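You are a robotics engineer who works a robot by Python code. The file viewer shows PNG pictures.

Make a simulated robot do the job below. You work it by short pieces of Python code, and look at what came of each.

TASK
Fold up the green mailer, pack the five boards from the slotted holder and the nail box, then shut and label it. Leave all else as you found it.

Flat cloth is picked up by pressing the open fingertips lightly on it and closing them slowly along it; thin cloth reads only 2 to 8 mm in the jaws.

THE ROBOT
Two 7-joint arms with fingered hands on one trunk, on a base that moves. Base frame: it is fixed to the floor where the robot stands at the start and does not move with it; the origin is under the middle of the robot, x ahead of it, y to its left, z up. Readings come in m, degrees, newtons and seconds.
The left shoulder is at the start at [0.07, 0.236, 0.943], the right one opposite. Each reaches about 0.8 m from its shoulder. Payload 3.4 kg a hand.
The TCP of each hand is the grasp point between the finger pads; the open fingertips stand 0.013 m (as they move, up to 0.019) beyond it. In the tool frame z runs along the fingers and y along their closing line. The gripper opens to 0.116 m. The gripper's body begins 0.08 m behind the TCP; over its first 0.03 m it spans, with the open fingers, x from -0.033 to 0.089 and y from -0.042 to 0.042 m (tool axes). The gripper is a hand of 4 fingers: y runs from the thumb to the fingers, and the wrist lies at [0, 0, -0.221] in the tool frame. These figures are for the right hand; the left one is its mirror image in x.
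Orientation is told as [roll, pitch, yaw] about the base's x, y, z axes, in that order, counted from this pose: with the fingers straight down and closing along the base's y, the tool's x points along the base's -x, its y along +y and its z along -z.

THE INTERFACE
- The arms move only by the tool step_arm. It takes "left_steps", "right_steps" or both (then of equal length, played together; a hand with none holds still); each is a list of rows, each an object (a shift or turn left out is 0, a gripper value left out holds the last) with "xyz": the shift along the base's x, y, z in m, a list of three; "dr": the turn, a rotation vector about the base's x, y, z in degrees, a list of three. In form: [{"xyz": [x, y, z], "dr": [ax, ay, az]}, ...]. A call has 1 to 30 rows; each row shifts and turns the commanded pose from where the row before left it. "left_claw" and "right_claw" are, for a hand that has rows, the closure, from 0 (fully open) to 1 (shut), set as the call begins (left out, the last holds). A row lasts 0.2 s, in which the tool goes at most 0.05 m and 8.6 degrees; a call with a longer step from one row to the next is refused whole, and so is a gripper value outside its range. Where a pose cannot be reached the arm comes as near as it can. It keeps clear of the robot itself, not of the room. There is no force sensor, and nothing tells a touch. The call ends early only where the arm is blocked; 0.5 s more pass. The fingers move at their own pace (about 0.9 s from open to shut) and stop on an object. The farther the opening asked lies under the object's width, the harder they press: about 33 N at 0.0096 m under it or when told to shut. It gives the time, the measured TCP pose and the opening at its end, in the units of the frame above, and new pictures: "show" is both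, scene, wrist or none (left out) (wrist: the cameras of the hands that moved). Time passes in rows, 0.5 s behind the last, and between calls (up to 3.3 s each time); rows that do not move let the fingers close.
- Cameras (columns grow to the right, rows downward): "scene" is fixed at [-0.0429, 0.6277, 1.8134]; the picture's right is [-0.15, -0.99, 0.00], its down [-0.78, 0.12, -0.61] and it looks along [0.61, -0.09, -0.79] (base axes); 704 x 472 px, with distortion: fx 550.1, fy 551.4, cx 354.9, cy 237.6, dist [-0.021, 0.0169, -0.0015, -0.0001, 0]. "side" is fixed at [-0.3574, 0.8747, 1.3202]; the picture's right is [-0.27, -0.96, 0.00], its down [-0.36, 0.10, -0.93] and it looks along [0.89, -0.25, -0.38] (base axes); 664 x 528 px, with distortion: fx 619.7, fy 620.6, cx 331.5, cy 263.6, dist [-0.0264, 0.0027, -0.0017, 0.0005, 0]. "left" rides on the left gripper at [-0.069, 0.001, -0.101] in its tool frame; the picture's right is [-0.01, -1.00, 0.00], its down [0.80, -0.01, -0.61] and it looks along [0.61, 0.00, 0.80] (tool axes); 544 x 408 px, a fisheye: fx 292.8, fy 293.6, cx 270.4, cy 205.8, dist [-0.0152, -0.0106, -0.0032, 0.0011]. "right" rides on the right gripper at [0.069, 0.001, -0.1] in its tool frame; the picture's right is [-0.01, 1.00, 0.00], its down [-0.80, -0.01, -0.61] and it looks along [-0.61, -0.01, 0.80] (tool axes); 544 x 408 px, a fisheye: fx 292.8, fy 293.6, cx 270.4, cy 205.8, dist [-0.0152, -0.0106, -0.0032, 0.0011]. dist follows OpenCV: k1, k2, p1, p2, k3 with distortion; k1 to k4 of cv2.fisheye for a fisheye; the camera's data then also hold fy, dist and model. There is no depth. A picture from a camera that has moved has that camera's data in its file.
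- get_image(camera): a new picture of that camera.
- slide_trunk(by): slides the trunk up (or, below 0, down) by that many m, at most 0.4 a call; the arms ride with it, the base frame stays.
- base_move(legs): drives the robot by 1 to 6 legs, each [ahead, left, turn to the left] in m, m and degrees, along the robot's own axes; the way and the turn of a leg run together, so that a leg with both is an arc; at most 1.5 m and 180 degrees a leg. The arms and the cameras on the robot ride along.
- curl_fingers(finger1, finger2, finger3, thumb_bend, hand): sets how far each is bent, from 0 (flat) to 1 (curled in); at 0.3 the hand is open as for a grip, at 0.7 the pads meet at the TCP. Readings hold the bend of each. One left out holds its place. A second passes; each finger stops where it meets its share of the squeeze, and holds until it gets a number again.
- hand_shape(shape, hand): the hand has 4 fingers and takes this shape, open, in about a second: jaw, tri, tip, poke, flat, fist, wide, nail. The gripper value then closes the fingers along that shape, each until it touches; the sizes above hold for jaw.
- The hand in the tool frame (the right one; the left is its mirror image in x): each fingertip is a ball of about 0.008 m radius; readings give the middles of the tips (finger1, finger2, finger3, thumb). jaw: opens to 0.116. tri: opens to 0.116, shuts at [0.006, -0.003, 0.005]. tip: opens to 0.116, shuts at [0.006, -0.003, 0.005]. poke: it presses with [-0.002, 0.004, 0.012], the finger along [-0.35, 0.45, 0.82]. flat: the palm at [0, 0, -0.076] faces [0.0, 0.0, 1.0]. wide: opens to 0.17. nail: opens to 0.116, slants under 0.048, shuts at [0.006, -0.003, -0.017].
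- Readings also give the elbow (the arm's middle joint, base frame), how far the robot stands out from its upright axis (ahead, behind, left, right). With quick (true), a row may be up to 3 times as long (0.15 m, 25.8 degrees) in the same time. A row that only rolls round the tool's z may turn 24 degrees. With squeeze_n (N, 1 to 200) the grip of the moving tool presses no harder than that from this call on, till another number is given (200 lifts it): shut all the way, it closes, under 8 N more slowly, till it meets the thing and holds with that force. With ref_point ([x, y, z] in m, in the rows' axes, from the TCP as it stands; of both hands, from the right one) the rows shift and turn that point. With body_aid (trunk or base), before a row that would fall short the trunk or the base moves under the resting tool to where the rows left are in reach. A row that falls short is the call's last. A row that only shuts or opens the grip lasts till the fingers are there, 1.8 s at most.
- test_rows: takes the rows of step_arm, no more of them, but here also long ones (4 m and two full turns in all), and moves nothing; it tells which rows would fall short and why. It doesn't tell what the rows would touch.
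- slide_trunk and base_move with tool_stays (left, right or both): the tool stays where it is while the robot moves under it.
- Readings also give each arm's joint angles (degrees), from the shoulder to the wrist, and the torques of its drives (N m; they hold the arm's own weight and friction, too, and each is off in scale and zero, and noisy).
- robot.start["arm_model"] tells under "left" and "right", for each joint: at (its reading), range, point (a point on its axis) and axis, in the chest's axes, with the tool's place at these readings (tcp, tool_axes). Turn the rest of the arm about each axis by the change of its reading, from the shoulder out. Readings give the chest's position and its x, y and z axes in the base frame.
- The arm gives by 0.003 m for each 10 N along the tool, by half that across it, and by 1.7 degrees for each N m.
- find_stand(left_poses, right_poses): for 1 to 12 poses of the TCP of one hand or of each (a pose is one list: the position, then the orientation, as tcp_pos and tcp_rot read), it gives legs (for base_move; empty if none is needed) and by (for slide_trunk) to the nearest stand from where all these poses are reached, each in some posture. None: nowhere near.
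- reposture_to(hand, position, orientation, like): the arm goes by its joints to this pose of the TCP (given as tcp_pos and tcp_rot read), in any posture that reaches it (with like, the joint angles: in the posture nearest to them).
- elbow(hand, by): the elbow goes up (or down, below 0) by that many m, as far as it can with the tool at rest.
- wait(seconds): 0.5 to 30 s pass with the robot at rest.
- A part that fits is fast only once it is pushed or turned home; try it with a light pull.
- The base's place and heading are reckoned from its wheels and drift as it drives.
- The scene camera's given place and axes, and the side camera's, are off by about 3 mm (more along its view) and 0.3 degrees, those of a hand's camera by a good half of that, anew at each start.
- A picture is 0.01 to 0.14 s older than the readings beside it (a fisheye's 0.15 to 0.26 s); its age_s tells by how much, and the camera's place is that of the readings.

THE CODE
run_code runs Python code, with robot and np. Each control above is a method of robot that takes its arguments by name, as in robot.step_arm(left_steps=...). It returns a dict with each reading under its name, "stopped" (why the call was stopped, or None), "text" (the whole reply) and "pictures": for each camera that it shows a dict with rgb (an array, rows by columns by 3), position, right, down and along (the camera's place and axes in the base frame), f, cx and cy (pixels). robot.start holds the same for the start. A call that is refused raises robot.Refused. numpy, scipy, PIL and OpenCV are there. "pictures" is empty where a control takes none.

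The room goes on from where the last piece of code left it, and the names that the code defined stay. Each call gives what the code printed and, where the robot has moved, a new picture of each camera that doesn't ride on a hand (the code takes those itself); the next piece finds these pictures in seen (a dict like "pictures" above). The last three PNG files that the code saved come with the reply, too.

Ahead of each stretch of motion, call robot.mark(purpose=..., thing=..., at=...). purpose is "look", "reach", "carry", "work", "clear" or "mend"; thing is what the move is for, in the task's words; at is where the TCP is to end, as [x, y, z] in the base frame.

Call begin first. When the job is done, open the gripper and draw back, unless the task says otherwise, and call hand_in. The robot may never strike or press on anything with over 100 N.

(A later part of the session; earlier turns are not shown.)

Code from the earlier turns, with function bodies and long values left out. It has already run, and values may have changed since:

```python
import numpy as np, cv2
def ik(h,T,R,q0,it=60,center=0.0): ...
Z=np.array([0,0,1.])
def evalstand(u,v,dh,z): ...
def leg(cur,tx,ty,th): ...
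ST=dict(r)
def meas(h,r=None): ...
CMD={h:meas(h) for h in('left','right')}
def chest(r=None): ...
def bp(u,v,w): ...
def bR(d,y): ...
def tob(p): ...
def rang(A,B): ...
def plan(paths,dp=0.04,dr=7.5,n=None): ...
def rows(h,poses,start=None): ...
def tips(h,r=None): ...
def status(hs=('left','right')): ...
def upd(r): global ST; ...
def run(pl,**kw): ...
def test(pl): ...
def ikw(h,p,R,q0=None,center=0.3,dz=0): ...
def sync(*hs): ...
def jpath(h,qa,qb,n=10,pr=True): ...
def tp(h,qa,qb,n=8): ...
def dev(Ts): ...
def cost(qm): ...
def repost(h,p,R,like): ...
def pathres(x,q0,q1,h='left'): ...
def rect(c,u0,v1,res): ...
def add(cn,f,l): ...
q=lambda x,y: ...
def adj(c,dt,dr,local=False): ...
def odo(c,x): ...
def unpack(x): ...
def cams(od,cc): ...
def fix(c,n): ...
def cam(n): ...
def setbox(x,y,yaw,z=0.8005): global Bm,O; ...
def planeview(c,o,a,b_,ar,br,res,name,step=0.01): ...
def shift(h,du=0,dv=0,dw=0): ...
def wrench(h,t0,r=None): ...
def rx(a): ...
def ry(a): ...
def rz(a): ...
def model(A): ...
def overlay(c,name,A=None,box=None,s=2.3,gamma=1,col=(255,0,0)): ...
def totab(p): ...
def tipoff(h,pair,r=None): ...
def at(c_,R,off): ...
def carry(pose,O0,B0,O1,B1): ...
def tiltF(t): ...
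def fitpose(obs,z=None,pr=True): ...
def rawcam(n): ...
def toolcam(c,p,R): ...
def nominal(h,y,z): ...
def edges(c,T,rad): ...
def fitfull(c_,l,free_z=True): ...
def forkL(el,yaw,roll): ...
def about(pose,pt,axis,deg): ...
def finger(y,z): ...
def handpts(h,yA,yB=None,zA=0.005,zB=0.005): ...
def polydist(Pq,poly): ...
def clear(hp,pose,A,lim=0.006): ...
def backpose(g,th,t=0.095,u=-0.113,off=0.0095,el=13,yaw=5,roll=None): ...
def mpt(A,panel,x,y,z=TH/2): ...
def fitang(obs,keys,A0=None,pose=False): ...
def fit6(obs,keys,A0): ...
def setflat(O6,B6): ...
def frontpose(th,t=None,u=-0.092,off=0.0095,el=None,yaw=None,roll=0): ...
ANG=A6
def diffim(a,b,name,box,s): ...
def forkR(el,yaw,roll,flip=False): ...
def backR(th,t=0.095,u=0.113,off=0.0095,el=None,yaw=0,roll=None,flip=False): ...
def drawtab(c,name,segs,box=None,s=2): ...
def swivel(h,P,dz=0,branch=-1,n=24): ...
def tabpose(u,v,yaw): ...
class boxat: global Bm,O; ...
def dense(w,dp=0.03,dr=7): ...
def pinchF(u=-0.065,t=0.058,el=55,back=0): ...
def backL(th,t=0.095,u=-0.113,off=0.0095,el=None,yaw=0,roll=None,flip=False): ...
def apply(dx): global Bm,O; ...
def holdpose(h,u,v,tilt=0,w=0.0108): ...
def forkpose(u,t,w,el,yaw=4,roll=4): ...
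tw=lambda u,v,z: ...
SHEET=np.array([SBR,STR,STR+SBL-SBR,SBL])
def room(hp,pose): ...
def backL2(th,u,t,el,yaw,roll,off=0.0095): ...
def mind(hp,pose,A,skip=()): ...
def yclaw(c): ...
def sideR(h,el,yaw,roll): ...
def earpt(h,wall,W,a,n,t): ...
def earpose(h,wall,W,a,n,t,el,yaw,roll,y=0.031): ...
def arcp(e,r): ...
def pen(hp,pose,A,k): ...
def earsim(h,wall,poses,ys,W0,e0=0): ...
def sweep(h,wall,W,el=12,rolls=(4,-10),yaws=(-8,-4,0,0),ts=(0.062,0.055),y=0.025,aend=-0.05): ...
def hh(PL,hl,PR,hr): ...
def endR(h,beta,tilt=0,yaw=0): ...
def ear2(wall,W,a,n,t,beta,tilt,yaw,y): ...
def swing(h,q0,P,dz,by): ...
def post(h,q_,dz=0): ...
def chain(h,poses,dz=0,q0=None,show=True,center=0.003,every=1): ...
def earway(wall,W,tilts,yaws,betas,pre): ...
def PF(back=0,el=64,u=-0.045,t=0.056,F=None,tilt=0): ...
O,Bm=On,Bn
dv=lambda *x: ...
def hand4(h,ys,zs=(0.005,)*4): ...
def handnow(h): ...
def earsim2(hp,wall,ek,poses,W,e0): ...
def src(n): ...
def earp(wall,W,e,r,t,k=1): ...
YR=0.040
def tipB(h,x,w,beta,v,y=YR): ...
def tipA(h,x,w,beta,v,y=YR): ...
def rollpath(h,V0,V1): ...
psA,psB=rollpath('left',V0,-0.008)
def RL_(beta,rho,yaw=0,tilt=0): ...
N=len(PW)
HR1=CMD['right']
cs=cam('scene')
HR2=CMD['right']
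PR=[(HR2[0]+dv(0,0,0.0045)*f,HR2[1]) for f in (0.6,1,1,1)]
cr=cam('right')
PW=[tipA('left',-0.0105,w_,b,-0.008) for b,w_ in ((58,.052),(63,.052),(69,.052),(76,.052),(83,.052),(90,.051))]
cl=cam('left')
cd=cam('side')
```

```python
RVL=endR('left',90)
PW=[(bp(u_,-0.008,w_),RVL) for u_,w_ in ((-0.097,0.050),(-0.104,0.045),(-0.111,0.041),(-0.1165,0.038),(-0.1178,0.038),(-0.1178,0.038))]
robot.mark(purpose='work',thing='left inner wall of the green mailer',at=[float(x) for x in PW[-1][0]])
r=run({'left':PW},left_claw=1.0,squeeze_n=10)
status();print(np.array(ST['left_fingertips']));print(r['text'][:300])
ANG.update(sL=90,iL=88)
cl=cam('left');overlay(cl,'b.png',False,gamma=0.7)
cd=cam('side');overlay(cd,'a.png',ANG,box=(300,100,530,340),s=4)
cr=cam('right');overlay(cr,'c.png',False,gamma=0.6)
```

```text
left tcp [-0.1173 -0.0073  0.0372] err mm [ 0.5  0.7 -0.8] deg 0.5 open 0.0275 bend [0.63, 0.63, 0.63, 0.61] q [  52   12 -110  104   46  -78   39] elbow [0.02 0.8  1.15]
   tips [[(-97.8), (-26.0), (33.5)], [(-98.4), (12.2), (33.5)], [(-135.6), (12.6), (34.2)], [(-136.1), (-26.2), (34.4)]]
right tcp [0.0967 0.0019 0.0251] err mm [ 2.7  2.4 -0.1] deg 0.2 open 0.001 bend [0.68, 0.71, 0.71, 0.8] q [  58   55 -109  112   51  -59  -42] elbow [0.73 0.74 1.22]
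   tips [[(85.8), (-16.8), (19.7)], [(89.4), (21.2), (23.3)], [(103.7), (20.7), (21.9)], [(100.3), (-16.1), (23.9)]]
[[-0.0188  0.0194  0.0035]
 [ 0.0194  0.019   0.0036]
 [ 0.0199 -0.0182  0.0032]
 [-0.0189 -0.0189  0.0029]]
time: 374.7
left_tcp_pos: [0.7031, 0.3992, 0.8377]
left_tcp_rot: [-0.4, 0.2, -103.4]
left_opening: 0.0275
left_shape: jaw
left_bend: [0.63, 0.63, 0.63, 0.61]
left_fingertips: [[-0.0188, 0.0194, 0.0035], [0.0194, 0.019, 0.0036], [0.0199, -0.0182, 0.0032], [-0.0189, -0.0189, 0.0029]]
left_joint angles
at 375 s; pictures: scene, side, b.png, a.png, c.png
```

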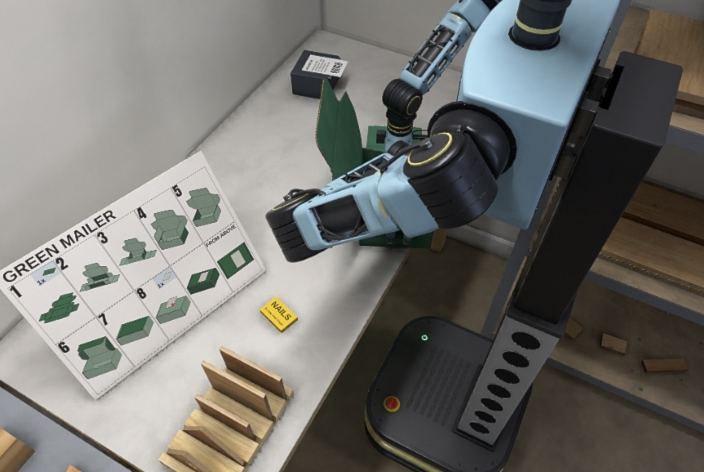

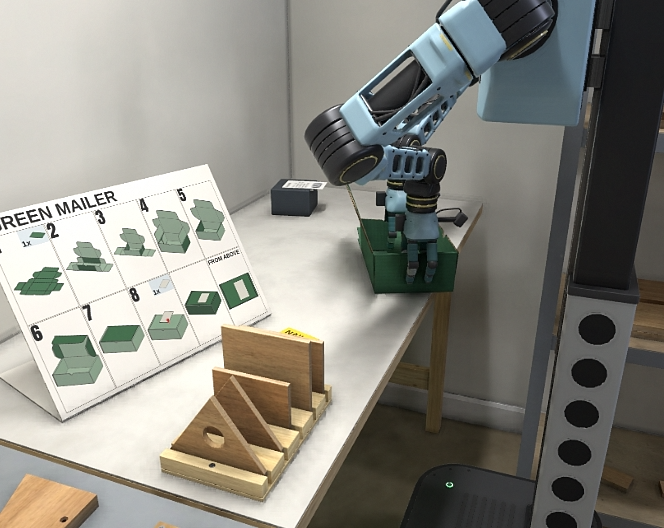

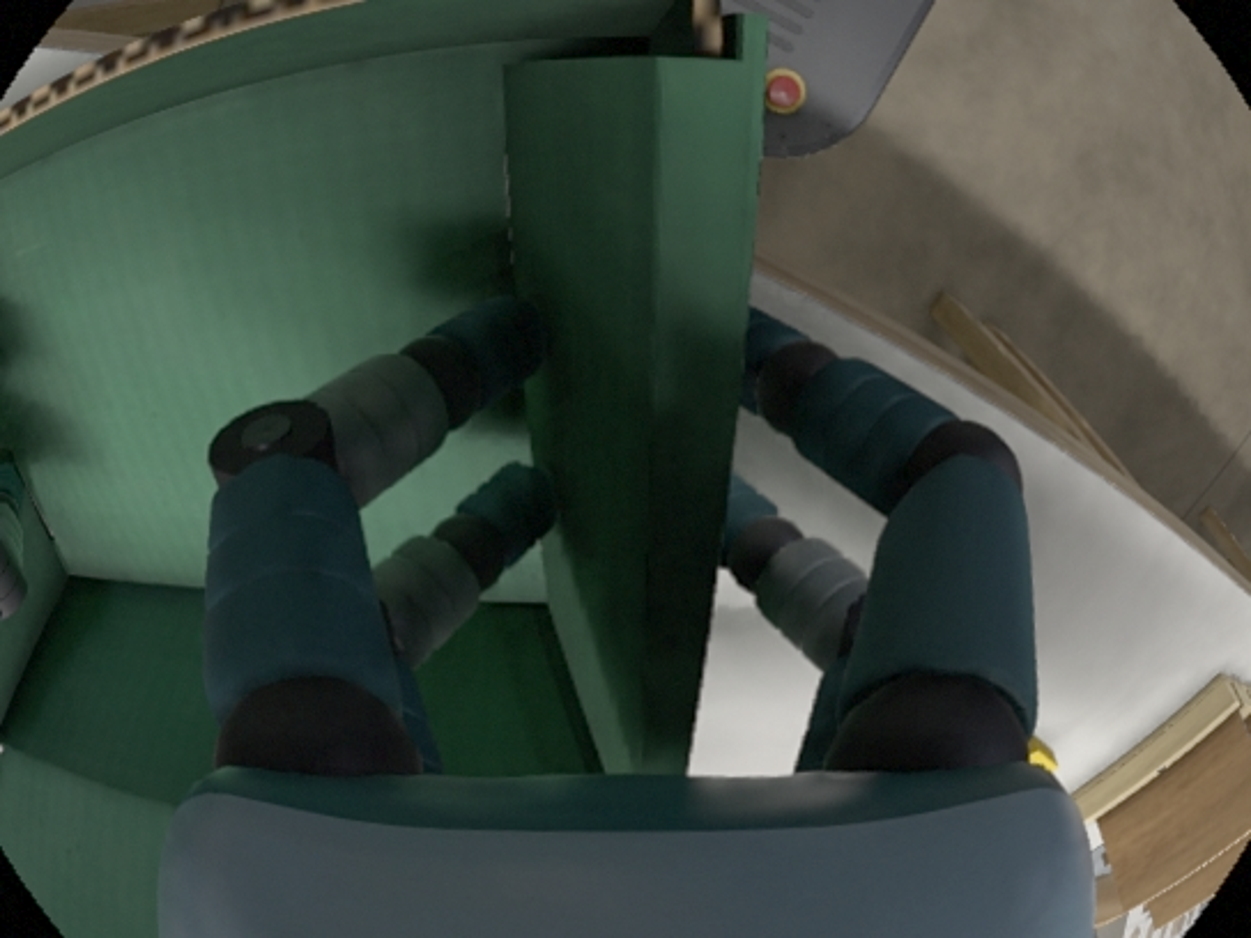

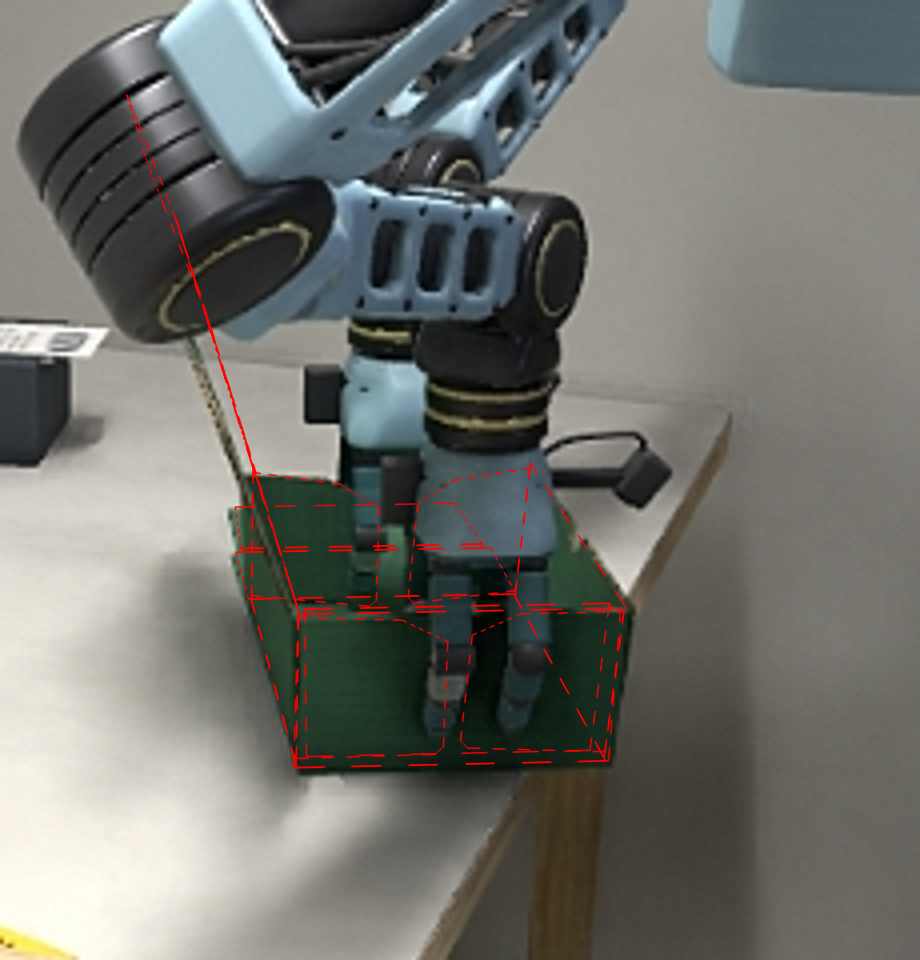

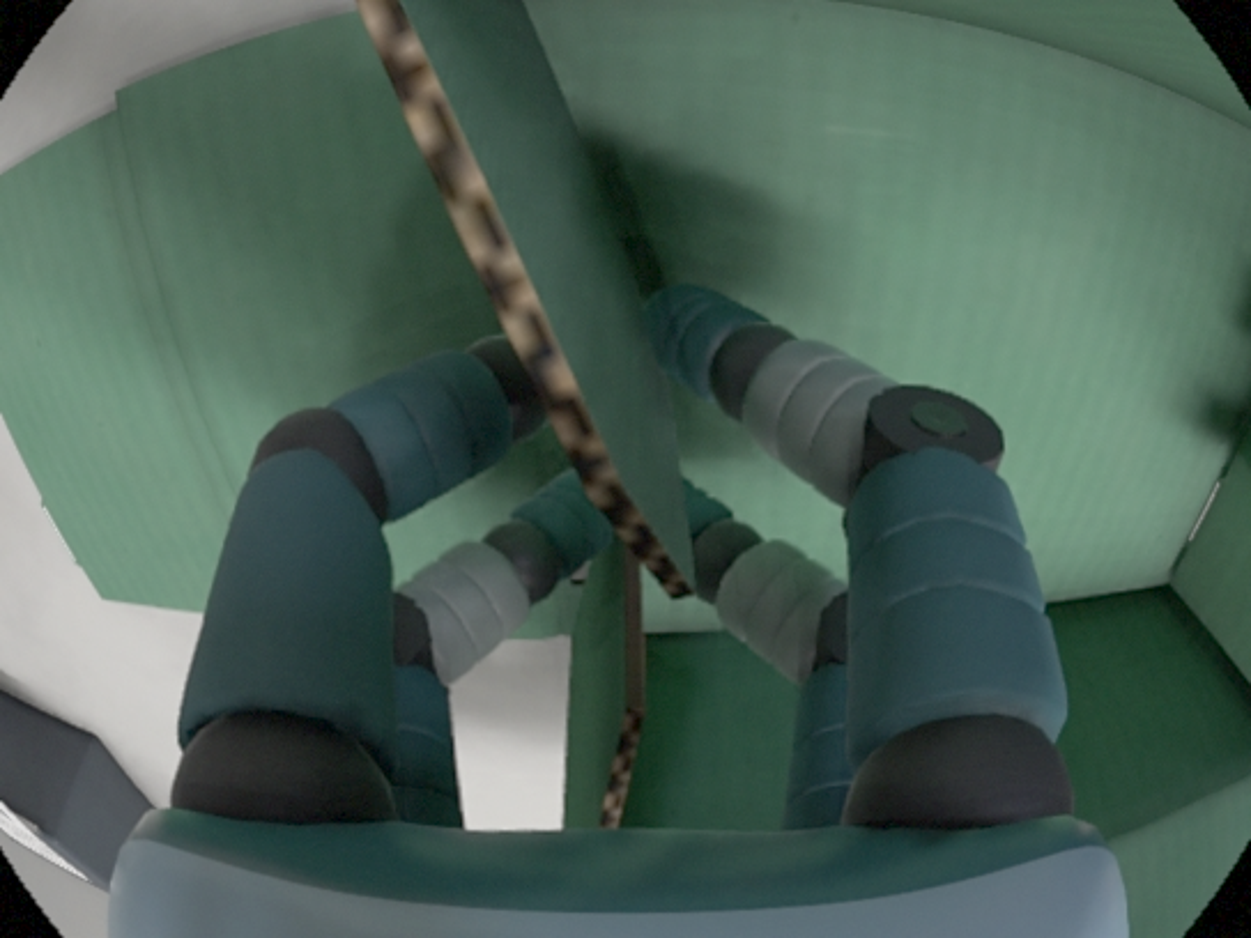

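```python
PW=[(bp(u_,-0.008,0.038),RVL) for u_ in (-0.1205,-0.1215,-0.1215)]
robot.mark(purpose='work',thing='left inner wall of the green mailer',at=[float(x) for x in PW[-1][0]])
r=run({'left':PW},left_claw=1.0,squeeze_n=200)
status();print(np.array(ST['left_fingertips']));print(r['text'])
cl=cam('left');overlay(cl,'b.png',False,gamma=0.7)
cr=cam('right');overlay(cr,'c.png',False,gamma=0.6)
```

```text
left tcp [-0.1204 -0.0065  0.0374] err mm [ 1.1  1.5 -0.6] deg 0.7 open 0.0204 bend [0.7, 0.7, 0.69, 0.64] q [  52   12 -110  105   45  -78   39] elbow [0.02 0.79 1.14]
   tips [[(-110.6), (-25.9), (36.4)], [(-111.2), (12.9), (36.9)], [(-131.2), (12.7), (37.1)], [(-131.7), (-24.8), (36.9)]]
right tcp [0.0962 0.0023 0.0248] err mm [ 2.2  2.8 -0.4] deg 0.2 open 0.0009 bend [0.68, 0.71, 0.71, 0.8] q [  58   55 -109  112   51  -59  -42] elbow [0.74 0.74 1.22]
   tips [[(85.3), (-16.4), (19.4)], [(88.8), (21.6), (23.0)], [(103.2), (21.1), (21.6)], [(99.8), (-15.8), (23.6)]]
[[-0.0195  0.0097  0.0008]
 [ 0.0193  0.0094  0.0005]
 [ 0.0193 -0.0106  0.0005]
 [-0.0182 -0.0114  0.0005]]
time: 375.9
left_tcp_pos: [0.7002, 0.4007, 0.8379]
left_tcp_rot: [-0.5, 0.3, -103.3]
left_opening: 0.0204
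left_shape: jaw
left_bend: [0.7, 0.7, 0.69, 0.64]
left_fingertips: [[-0.0195, 0.0097, 0.0008], [0.0193, 0.0094, 0.0005], [0.0193, -0.0106, 0.0005], [-0.0182, -0.0114, 0.0005]]
left_joint angles: [51.5, 12.3, -109.8, 105.2, 45.2, -78.0, 39.1]
left_joint torques: [8.49, -3.88, 4.82, 3.94, -0.33, 0.47, -0.03]
left_elbow: [0.5052, 0.614, 1.1438]
right_tcp_pos: [0.9128, 0.3582, 0.8253]
right_tcp_rot: [0.0, 0.1, 76.2]
right_opening: 0.0009
right_shape: fingers
right_bend: [0.68, 0.71, 0.71, 0.8]
right_fingertips: [[0.0187, 0.0108, 0.0054], [-0.0193, 0.0074, 0.0018], [-0.0189, -0.007, 0.0032], [0.018, -0.0037, 0.0012]]
right_joint angles: [58.3, 54.8, -108.8, 112.2, 51.1, -59.0, -41.8]
right_joint torques: [9.29, 2.31, 4.96, 2.42, 0.2, 0.38, 0.01]
right_elbow: [1.0363, 0.1374, 1.2196]
left joints allow a turn about the tool's z of: [240.0, -190.0]
trunk travel left (down, up): [-0.828, 0.112]
robot x, y, heading: [0.546, 0.2367, 52.7]
stands out: [0.365, 0.263, 0.326, 0.515]
chest position: [0.5524, 0.2344, 1.3212]
chest axes: [[0.6076, 0.7942, -0.0018], [-0.7942, 0.6076, 0.0008], [0.0017, 0.001, 1.0]]
at 376 s; pictures: scene, side, b.png, c.png
```

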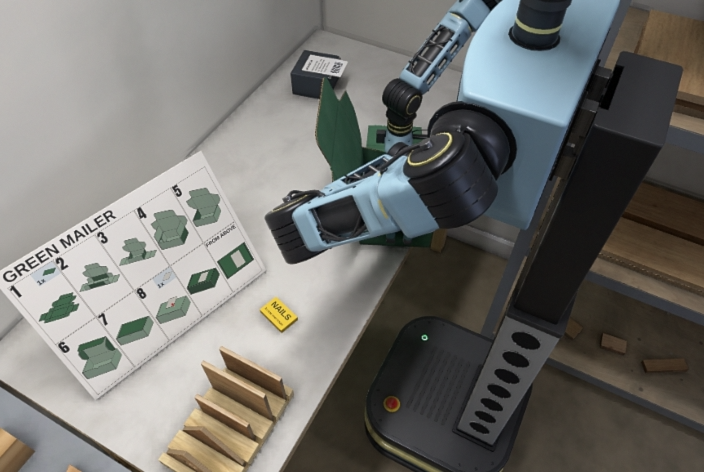

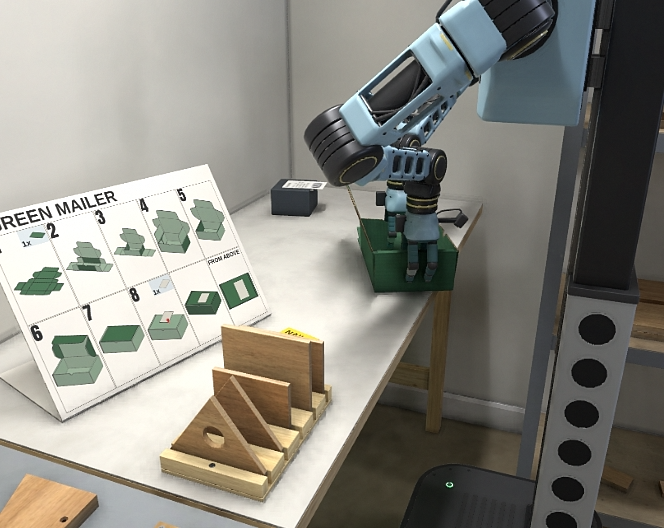

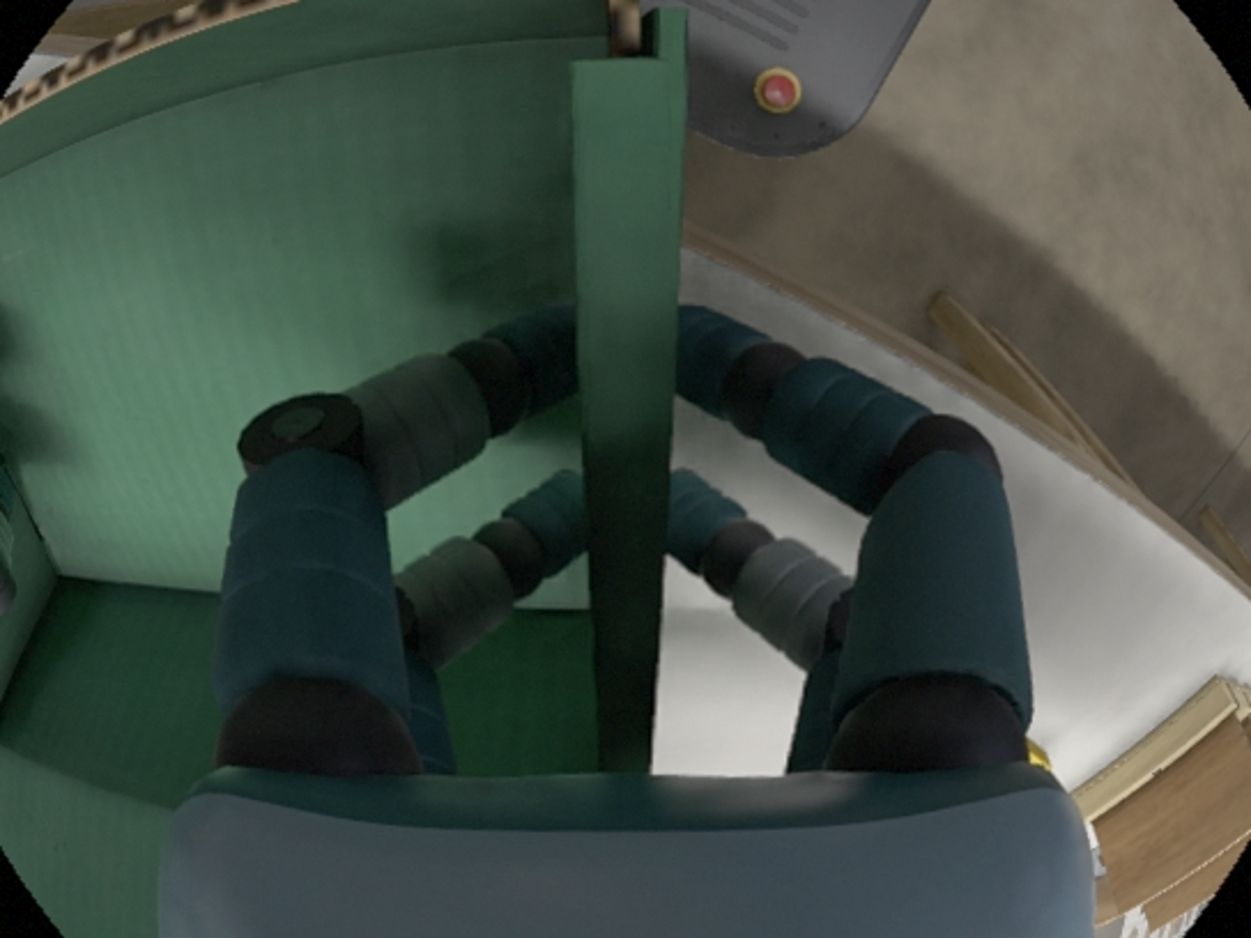

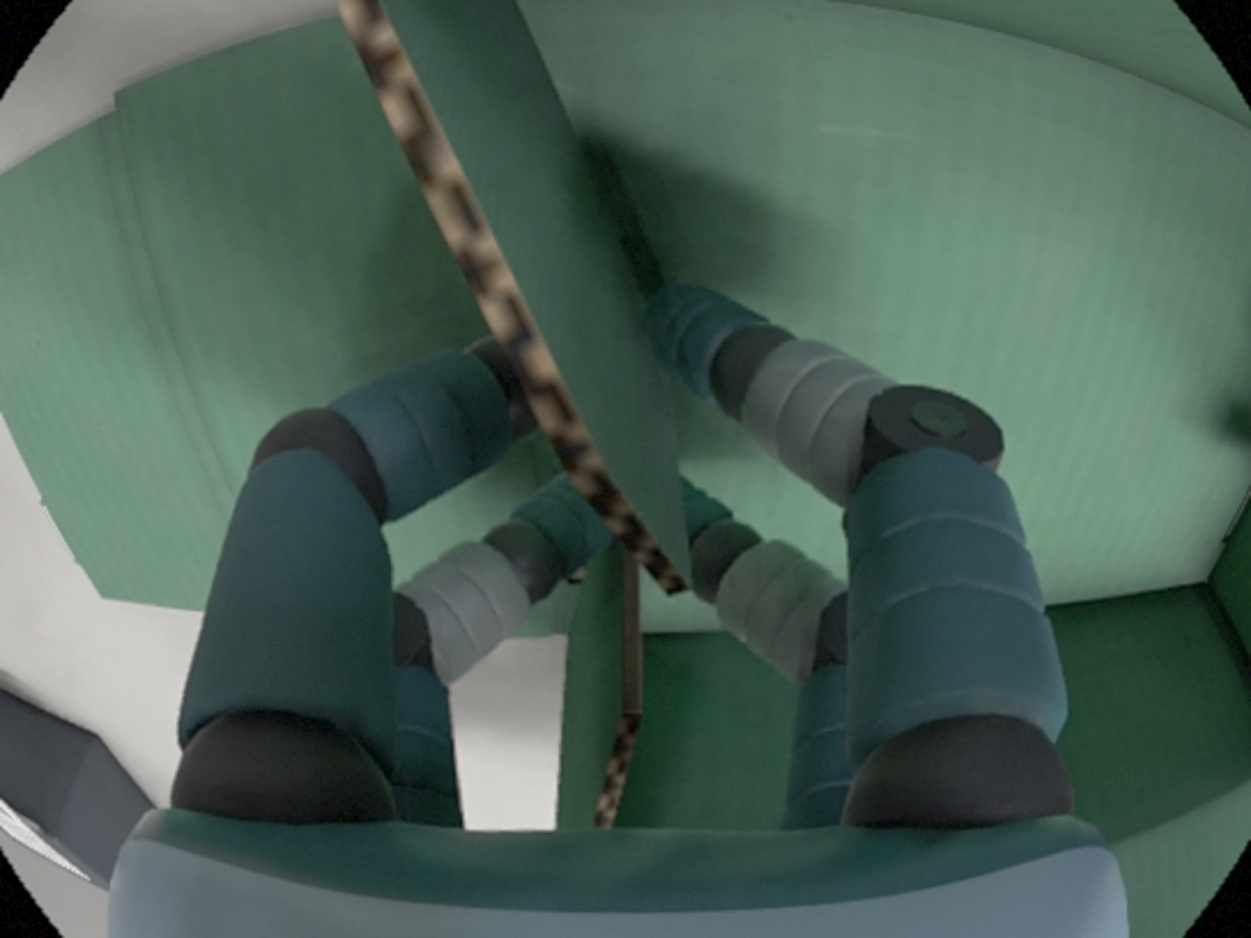

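```python
ANG.update(sL=90,iL=90,oL=90,B=88,F=87,eBR=103,eFR=106)
Osv,Bsv=O.copy(),Bm.copy()
apply(np.array([-4.5,0,1.0]))
overlay(cl,'b.png',ANG,gamma=0.7);overlay(cr,'c.png',ANG,gamma=0.6)
cd=cam('side');overlay(cd,'a.png',ANG,box=(330,160,480,310),s=7)
```

```text
box at [0.4113 0.7989 0.8005] 25.1
at 376 s; pictures: b.png, c.png, a.png
```

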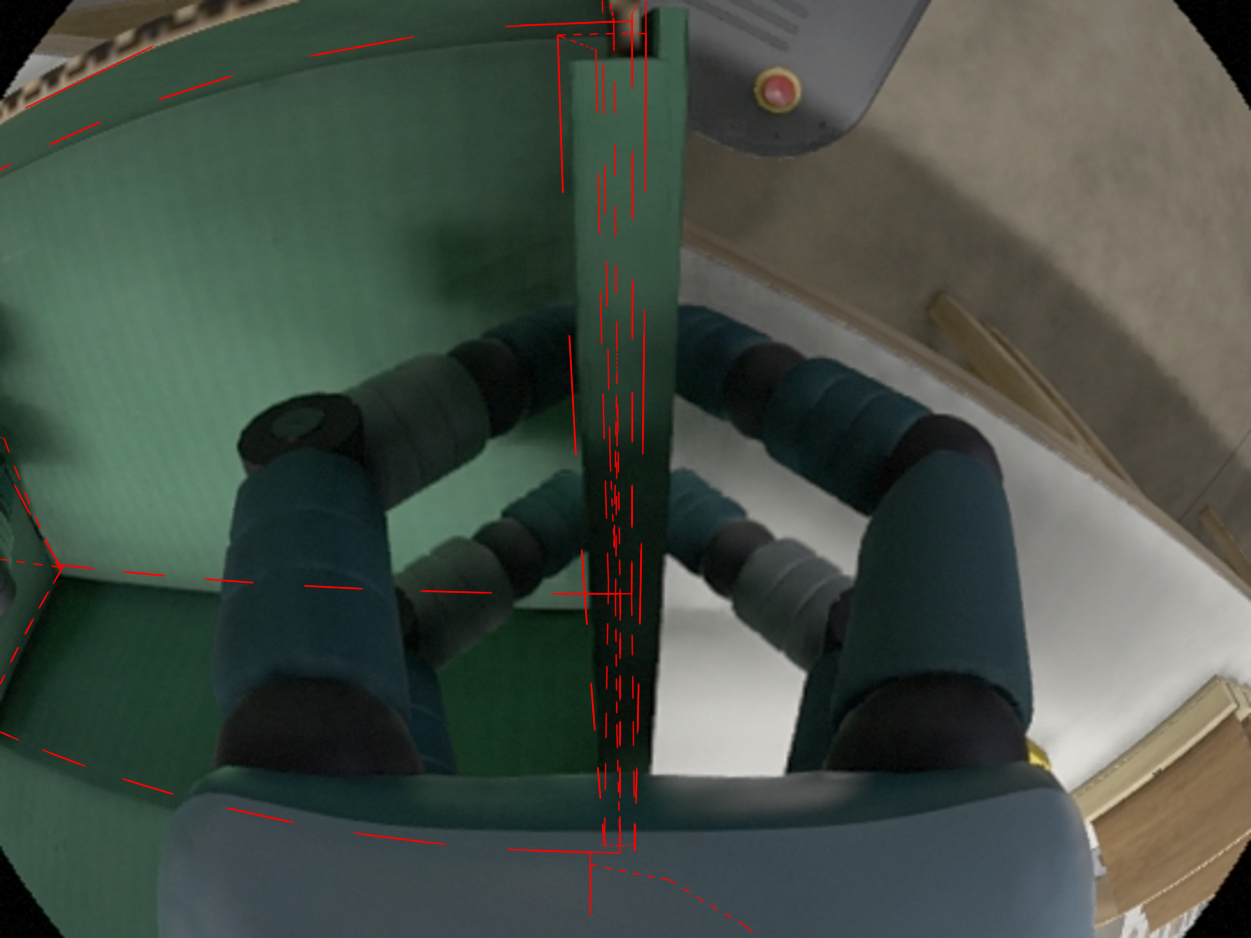

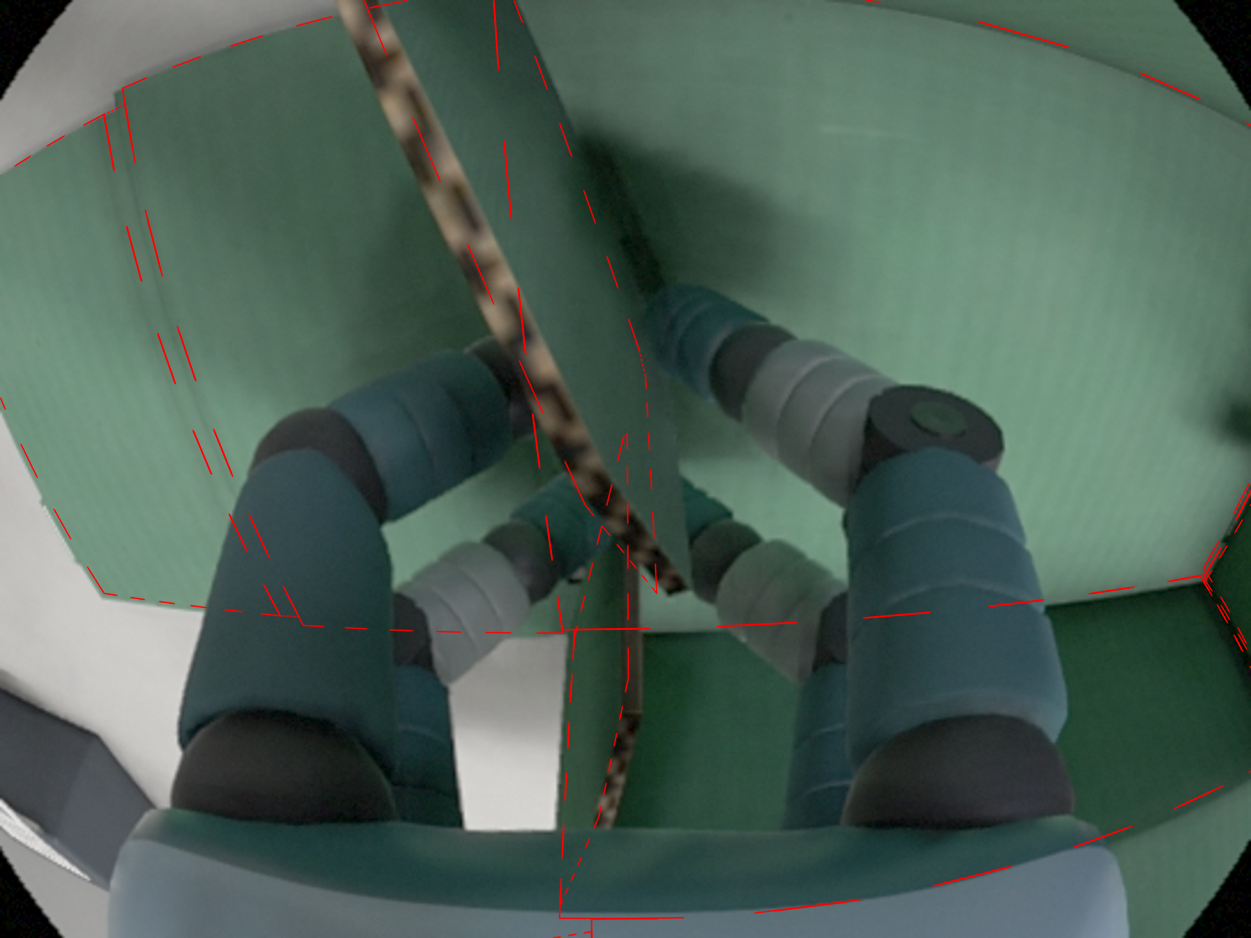

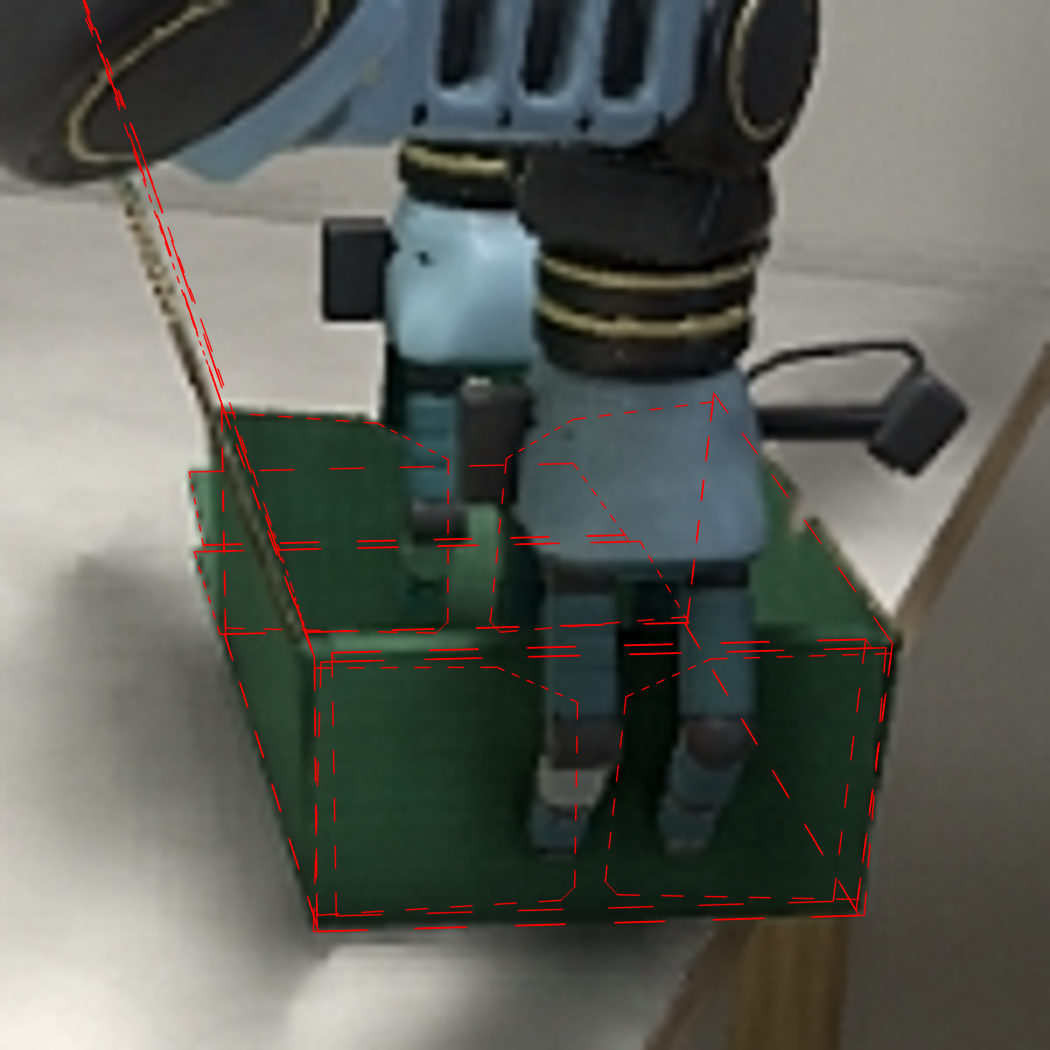

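```python
apply(np.array([0.3,0.5,-0.3]))
O1,B1=O.copy(),Bm.copy()
# true present pose: left edge 3.5 mm up
def tilted(Of,Bf,a,lift=0):
    e=Of+Bf@np.array([-0.1214,0,0]);Bt=Bf@ry(-a);return e+Z*lift-Bt@np.array([-0.1214,0,0]),Bt
Oc,Bc=tilted(O1,B1,-0.85,0.0035)
print((Bc@np.array([1,0,0]))[2])
O2,B2=tabpose(0.335,0.835,0)
TL=18
def boxat_s(s,lift,a):
    c1,c2=totab(O1),totab(O2);Of,Bf=tabpose(c1[0]+(c2[0]-c1[0])*s,c1[1]+(c2[1]-c1[1])*s,24.8*(1-s));return tilted(Of,Bf,a,lift)
CL,CR=CMD['left'],CMD['right']
sched=[(0.03,0.008,0.5),(0.12,0.011,2.5),(0.26,0.012,5),(0.42,0.012,8),(0.58,0.012,11),(0.74,0.011,14),(0.88,0.009,16.3),(0.97,0.005,17.6),(1,0.0,18),(1,-0.004,18),(1,-0.007,18)]
PLs=[];PRs=[]
for s_,l_,a_ in sched:
    Ot,Bt=boxat_s(s_,l_,a_);PLs.append(carry(CL,Oc,Bc,Ot,Bt))
    Ot,Bt=boxat_s(s_,max(l_,0),a_);P_=carry(CR,Oc,Bc,Ot,Bt);PRs.append(about(P_,P_[0],Bt[:,1],a_*0.45))
qL=chain('left',PLs,every=3);qR=chain('right',PRs,every=2)
Ot,Bt=tilted(O2,B2,TL)
print(Bt.T@PRs[-1][1][:,2])
def sheetd(O_,B_,A):
    return min((polydist(np.vstack([np.linspace(a,b,8) for a,b in zip(p,np.roll(p,-1,0))])@B_.T+O_,SHEET).min(),k) for k,p in model(A).items() if k[0]!='T')
print(sheetd(Ot,Bt,ANG),room(handnow('left'),PLs[-1]),totab(PLs[-1][0]))
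ANG2=dict(ANG,B=85,F=85,eBR=87,eFR=87)
with boxat(O2,B2):
    R27=endR('right',27);RV2=endR('right',90)
    def Rr_(b): return endR('right',b)
    Rs={b:Rr_(b) for b in (27,33,48,68,88,96)}
with boxat(Ot,Bt):
    pe=tob(PRs[-1][0]);print(pe)
    off=np.array([0,YR,0.005])
    preR=at((0.322,0,-0.026),R27,off);insR=at((0.260,0,-0.026),R27,off)
    wR=[PRs[-1],(bp(pe[0]+0.012,0.002,0.07),PRs[-1][1]),(bp(0.125,0.002,0.112),Rs[96]),(bp(0.17,0,0.110),Rs[88]),(bp(0.24,0,0.08),Rs[68]),(bp(0.305,0,0.035),Rs[48]),(bp(0.338,0,-0.02),Rs[33]),preR]
    PWR=dense(wR,0.04,8);hpR4=handpts('right',YR)
    for P_ in PWR+[insR]: print(tob(P_[0]).round(3),clear(hpR4,P_,ANG2,0.014),'| z',round(((hpR4[1]@P_[1].T+P_[0])[:,2]-hpR4[2]).min()-0.8005,3))
qR2=chain('right',PWR+[insR],q0=qR,every=2)
with boxat(O2,B2):
    psA,psB=rollpath('right',0,0);psA=[tipB('right',-0.079,0.101,24,0),tipB('right',-0.046,0.120,23,0),tipB('right',-0.012,0.128,23,0)]+psA[-3:]
    fin=(bp(0.1165,0,0.038),RV2)
    chain('right',psA+psB+[fin],q0=qR2,every=2)
```

```text
box at [0.4113 0.7995 0.8005] 24.8
-0.0148347544741384
   [-0.135  0.023  0.047] [  56   23 -111  114   42  -70   31] 0.0 elbow [-0.03  0.8   1.17] wrist [0.26 0.76 1.07] 
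   [-0.162  0.081  0.045] [  61   39 -115  116   45  -51    9] 0.0 elbow [-0.1   0.78  1.2 ] wrist [0.17 0.8  1.06] 
   [-0.174  0.112  0.034] [  64   43 -117  111   54  -40   -9] 0.0 elbow [-0.11  0.78  1.22] wrist [0.13 0.83 1.04] 
   [-0.174  0.112  0.027] [  63   43 -117  110   54  -40  -10] 0.0 elbow [-0.11  0.78  1.21] wrist [0.13 0.83 1.04] 
   [0.09  0.    0.045] [  59   54 -108  117   50  -65  -35] 0.0 elbow [0.73 0.75 1.22] wrist [0.48 0.83 1.07] shelf 65
   [0.067 0.008 0.067] [  59   50 -105  119   49  -74  -23] 0.0 elbow [0.72 0.76 1.21] wrist [0.45 0.83 1.09] shelf 66
   [0.04  0.019 0.088] [  60   42 -102  120   52  -83  -10] 0.0 elbow [0.69 0.78 1.2 ] wrist [0.41 0.83 1.11] shelf 67
   [0.019 0.028 0.095] [  59   36 -101  117   54  -88   -3] 0.0 elbow [0.67 0.8  1.2 ] wrist [0.38 0.83 1.11] shelf 67
   [0.017 0.029 0.091] [  59   35 -101  116   54  -88   -2] 0.0 elbow [0.66 0.8  1.19] wrist [0.37 0.83 1.11] shelf 67
   [0.017 0.029 0.091] [  59   35 -101  116   54  -88   -2] 0.0 elbow [0.66 0.8  1.19] wrist [0.37 0.83 1.11] shelf 67
[-0.1262  0.     -0.992 ]
(np.float64(0.08317962177965428), 'dL') sheet/f3dist 127 [0.2063 0.8279 0.8274]
[ 0.0978 -0.0022  0.025 ]
[0.108 0.001 0.062]  | z 0.109
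[0.12  0.002 0.098]  | z 0.149
[0.148 0.001 0.111]  | z 0.174
[0.181 0.    0.105]  | z 0.177
[0.208 0.    0.094]  | z 0.169
[ 0.234 -0.     0.082]  | z 0.162
[0.259 0.    0.067]  | z 0.15
[0.284 0.    0.049] iR/thtip 9, table/thtip 7 | z 0.137
[0.308 0.    0.031] table/f3tip -14 | z 0.123
[0.324 0.    0.003] table/thdist -43 | z 0.098
[ 0.337  0.    -0.027] table/thdist -78 | z 0.072
[ 0.333  0.    -0.065] table/f3dist -121 | z 0.033
[ 0.271 -0.    -0.065] iR/f1dist 1, table/f3dist -121 | z 0.014
   [0.017 0.033 0.167] [ 66  40 -94 126  63 -93  -2] 0.0 elbow [0.68 0.8  1.23] wrist [0.38 0.84 1.19] shelf 67
   [0.067 0.008 0.194] [ 65  66 -89 137  69 -78 -18] 0.0 elbow [0.77 0.72 1.26] wrist [0.49 0.83 1.21] shelf 61
   [ 0.119 -0.016  0.188] [ 61  88 -88 134  85 -57 -48] 0.0 elbow [0.8  0.63 1.3 ] wrist [0.6  0.83 1.2 ] shelf 39
   [ 0.172 -0.04   0.172] [ 58  96 -92 118 118 -49 -89] 0.0 elbow [0.8  0.6  1.32] wrist [0.71 0.84 1.15] shelf 29
   [ 0.219 -0.062  0.14 ] [  55   89 -100   93  149  -60 -125] 0.0 elbow [0.8  0.62 1.3 ] wrist [0.81 0.84 1.08] shelf 30
   [ 0.246 -0.075  0.079] [  34   69  -88   57  164  -79 -145] 0.0 elbow [0.77 0.67 1.22] wrist [0.86 0.84 0.98] shelf 44
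   [ 0.192 -0.05   0.06 ] [  32   68  -88   67  163  -69 -143] 0.0 elbow [0.77 0.66 1.21] wrist [0.8  0.84 0.96] shelf 50
   [ 0.186 -0.     0.085] [  31   69  -85   84  162  -57 -138] 0.0 elbow [0.78 0.66 1.22] wrist [0.73 0.84 0.97] shelf 49
   [ 0.117 -0.     0.092] [  31   67  -84   94  157  -45 -130] 0.0 elbow [0.77 0.67 1.21] wrist [0.65 0.84 0.98] shelf 49
   [0.108 0.    0.088] [  43   70  -94  106  134  -30 -105] 0.0 elbow [0.78 0.68 1.23] wrist [0.62 0.84 1.02] shelf 51
   [0.1   0.    0.081] [  61   67 -110  115   94  -26  -60] 0.0 elbow [0.77 0.7  1.25] wrist [0.57 0.83 1.06] shelf 55
   [0.094 0.    0.073] [  66   59 -113  119   64  -39  -24] 0.0 elbow [0.75 0.74 1.24] wrist [0.51 0.83 1.08] shelf 61
   [ 0.09  -0.     0.063] [  66   48 -113  118   55  -57   -9] 0.0 elbow [0.71 0.77 1.23] wrist [0.45 0.83 1.08] shelf 66
   [0.116 0.    0.038] [  65   45 -115  114   52  -61   -7] 0.0 elbow [0.7  0.78 1.22] wrist [0.45 0.83 1.06] shelf 67
at 376 s; pictures: none, as the robot has not moved
```

```python
robot.mark(purpose='carry',thing='green mailer',at=[float(x) for x in PLs[-1][0]])
r=run({'left':PLs,'right':PRs})
O,Bm=Ot.copy(),Bt.copy()
status();print(np.array(ST['left_fingertips']))
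cd=cam('side');overlay(cd,'a.png',ANG,box=(280,90,510,340),s=4)
cs=cam('scene');overlay(cs,'b.png',ANG,box=(230,40,480,300),s=4)
cr=cam('right');overlay(cr,'c.png',ANG,gamma=0.7)
```

```text
left tcp [-0.1195 -0.0042  0.0335] err mm [0.6 2.9 5.7] deg 0.4 open 0.0177 bend [0.7, 0.7, 0.7, 0.65] q [  65   42 -118  111   54  -40   -8] elbow [-0.11  0.78  1.21]
   tips [[(-110.5), (-22.6), (31.3)], [(-109.9), (15.0), (33.3)], [(-128.8), (15.0), (32.9)], [(-128.5), (-21.5), (33.3)]]
right tcp [ 0.0987 -0.0003  0.0238] err mm [ 0.8  1.9 -1.2] deg 0.3 open 0.0005 bend [0.68, 0.71, 0.71, 0.8] q [  60   36 -101  116   53  -87   -2] elbow [0.66 0.8  1.2 ]
   tips [[(87.8), (-19.3), (19.2)], [(91.3), (19.1), (23.0)], [(105.4), (18.6), (19.8)], [(102.0), (-18.3), (22.1)]]
[[-0.0183  0.0091  0.0023]
 [ 0.0193  0.0094  0.0005]
 [ 0.0191 -0.0095  0.0006]
 [-0.0174 -0.0088  0.    ]]
at 379 s; pictures: scene, side, a.png, b.png, c.png
```

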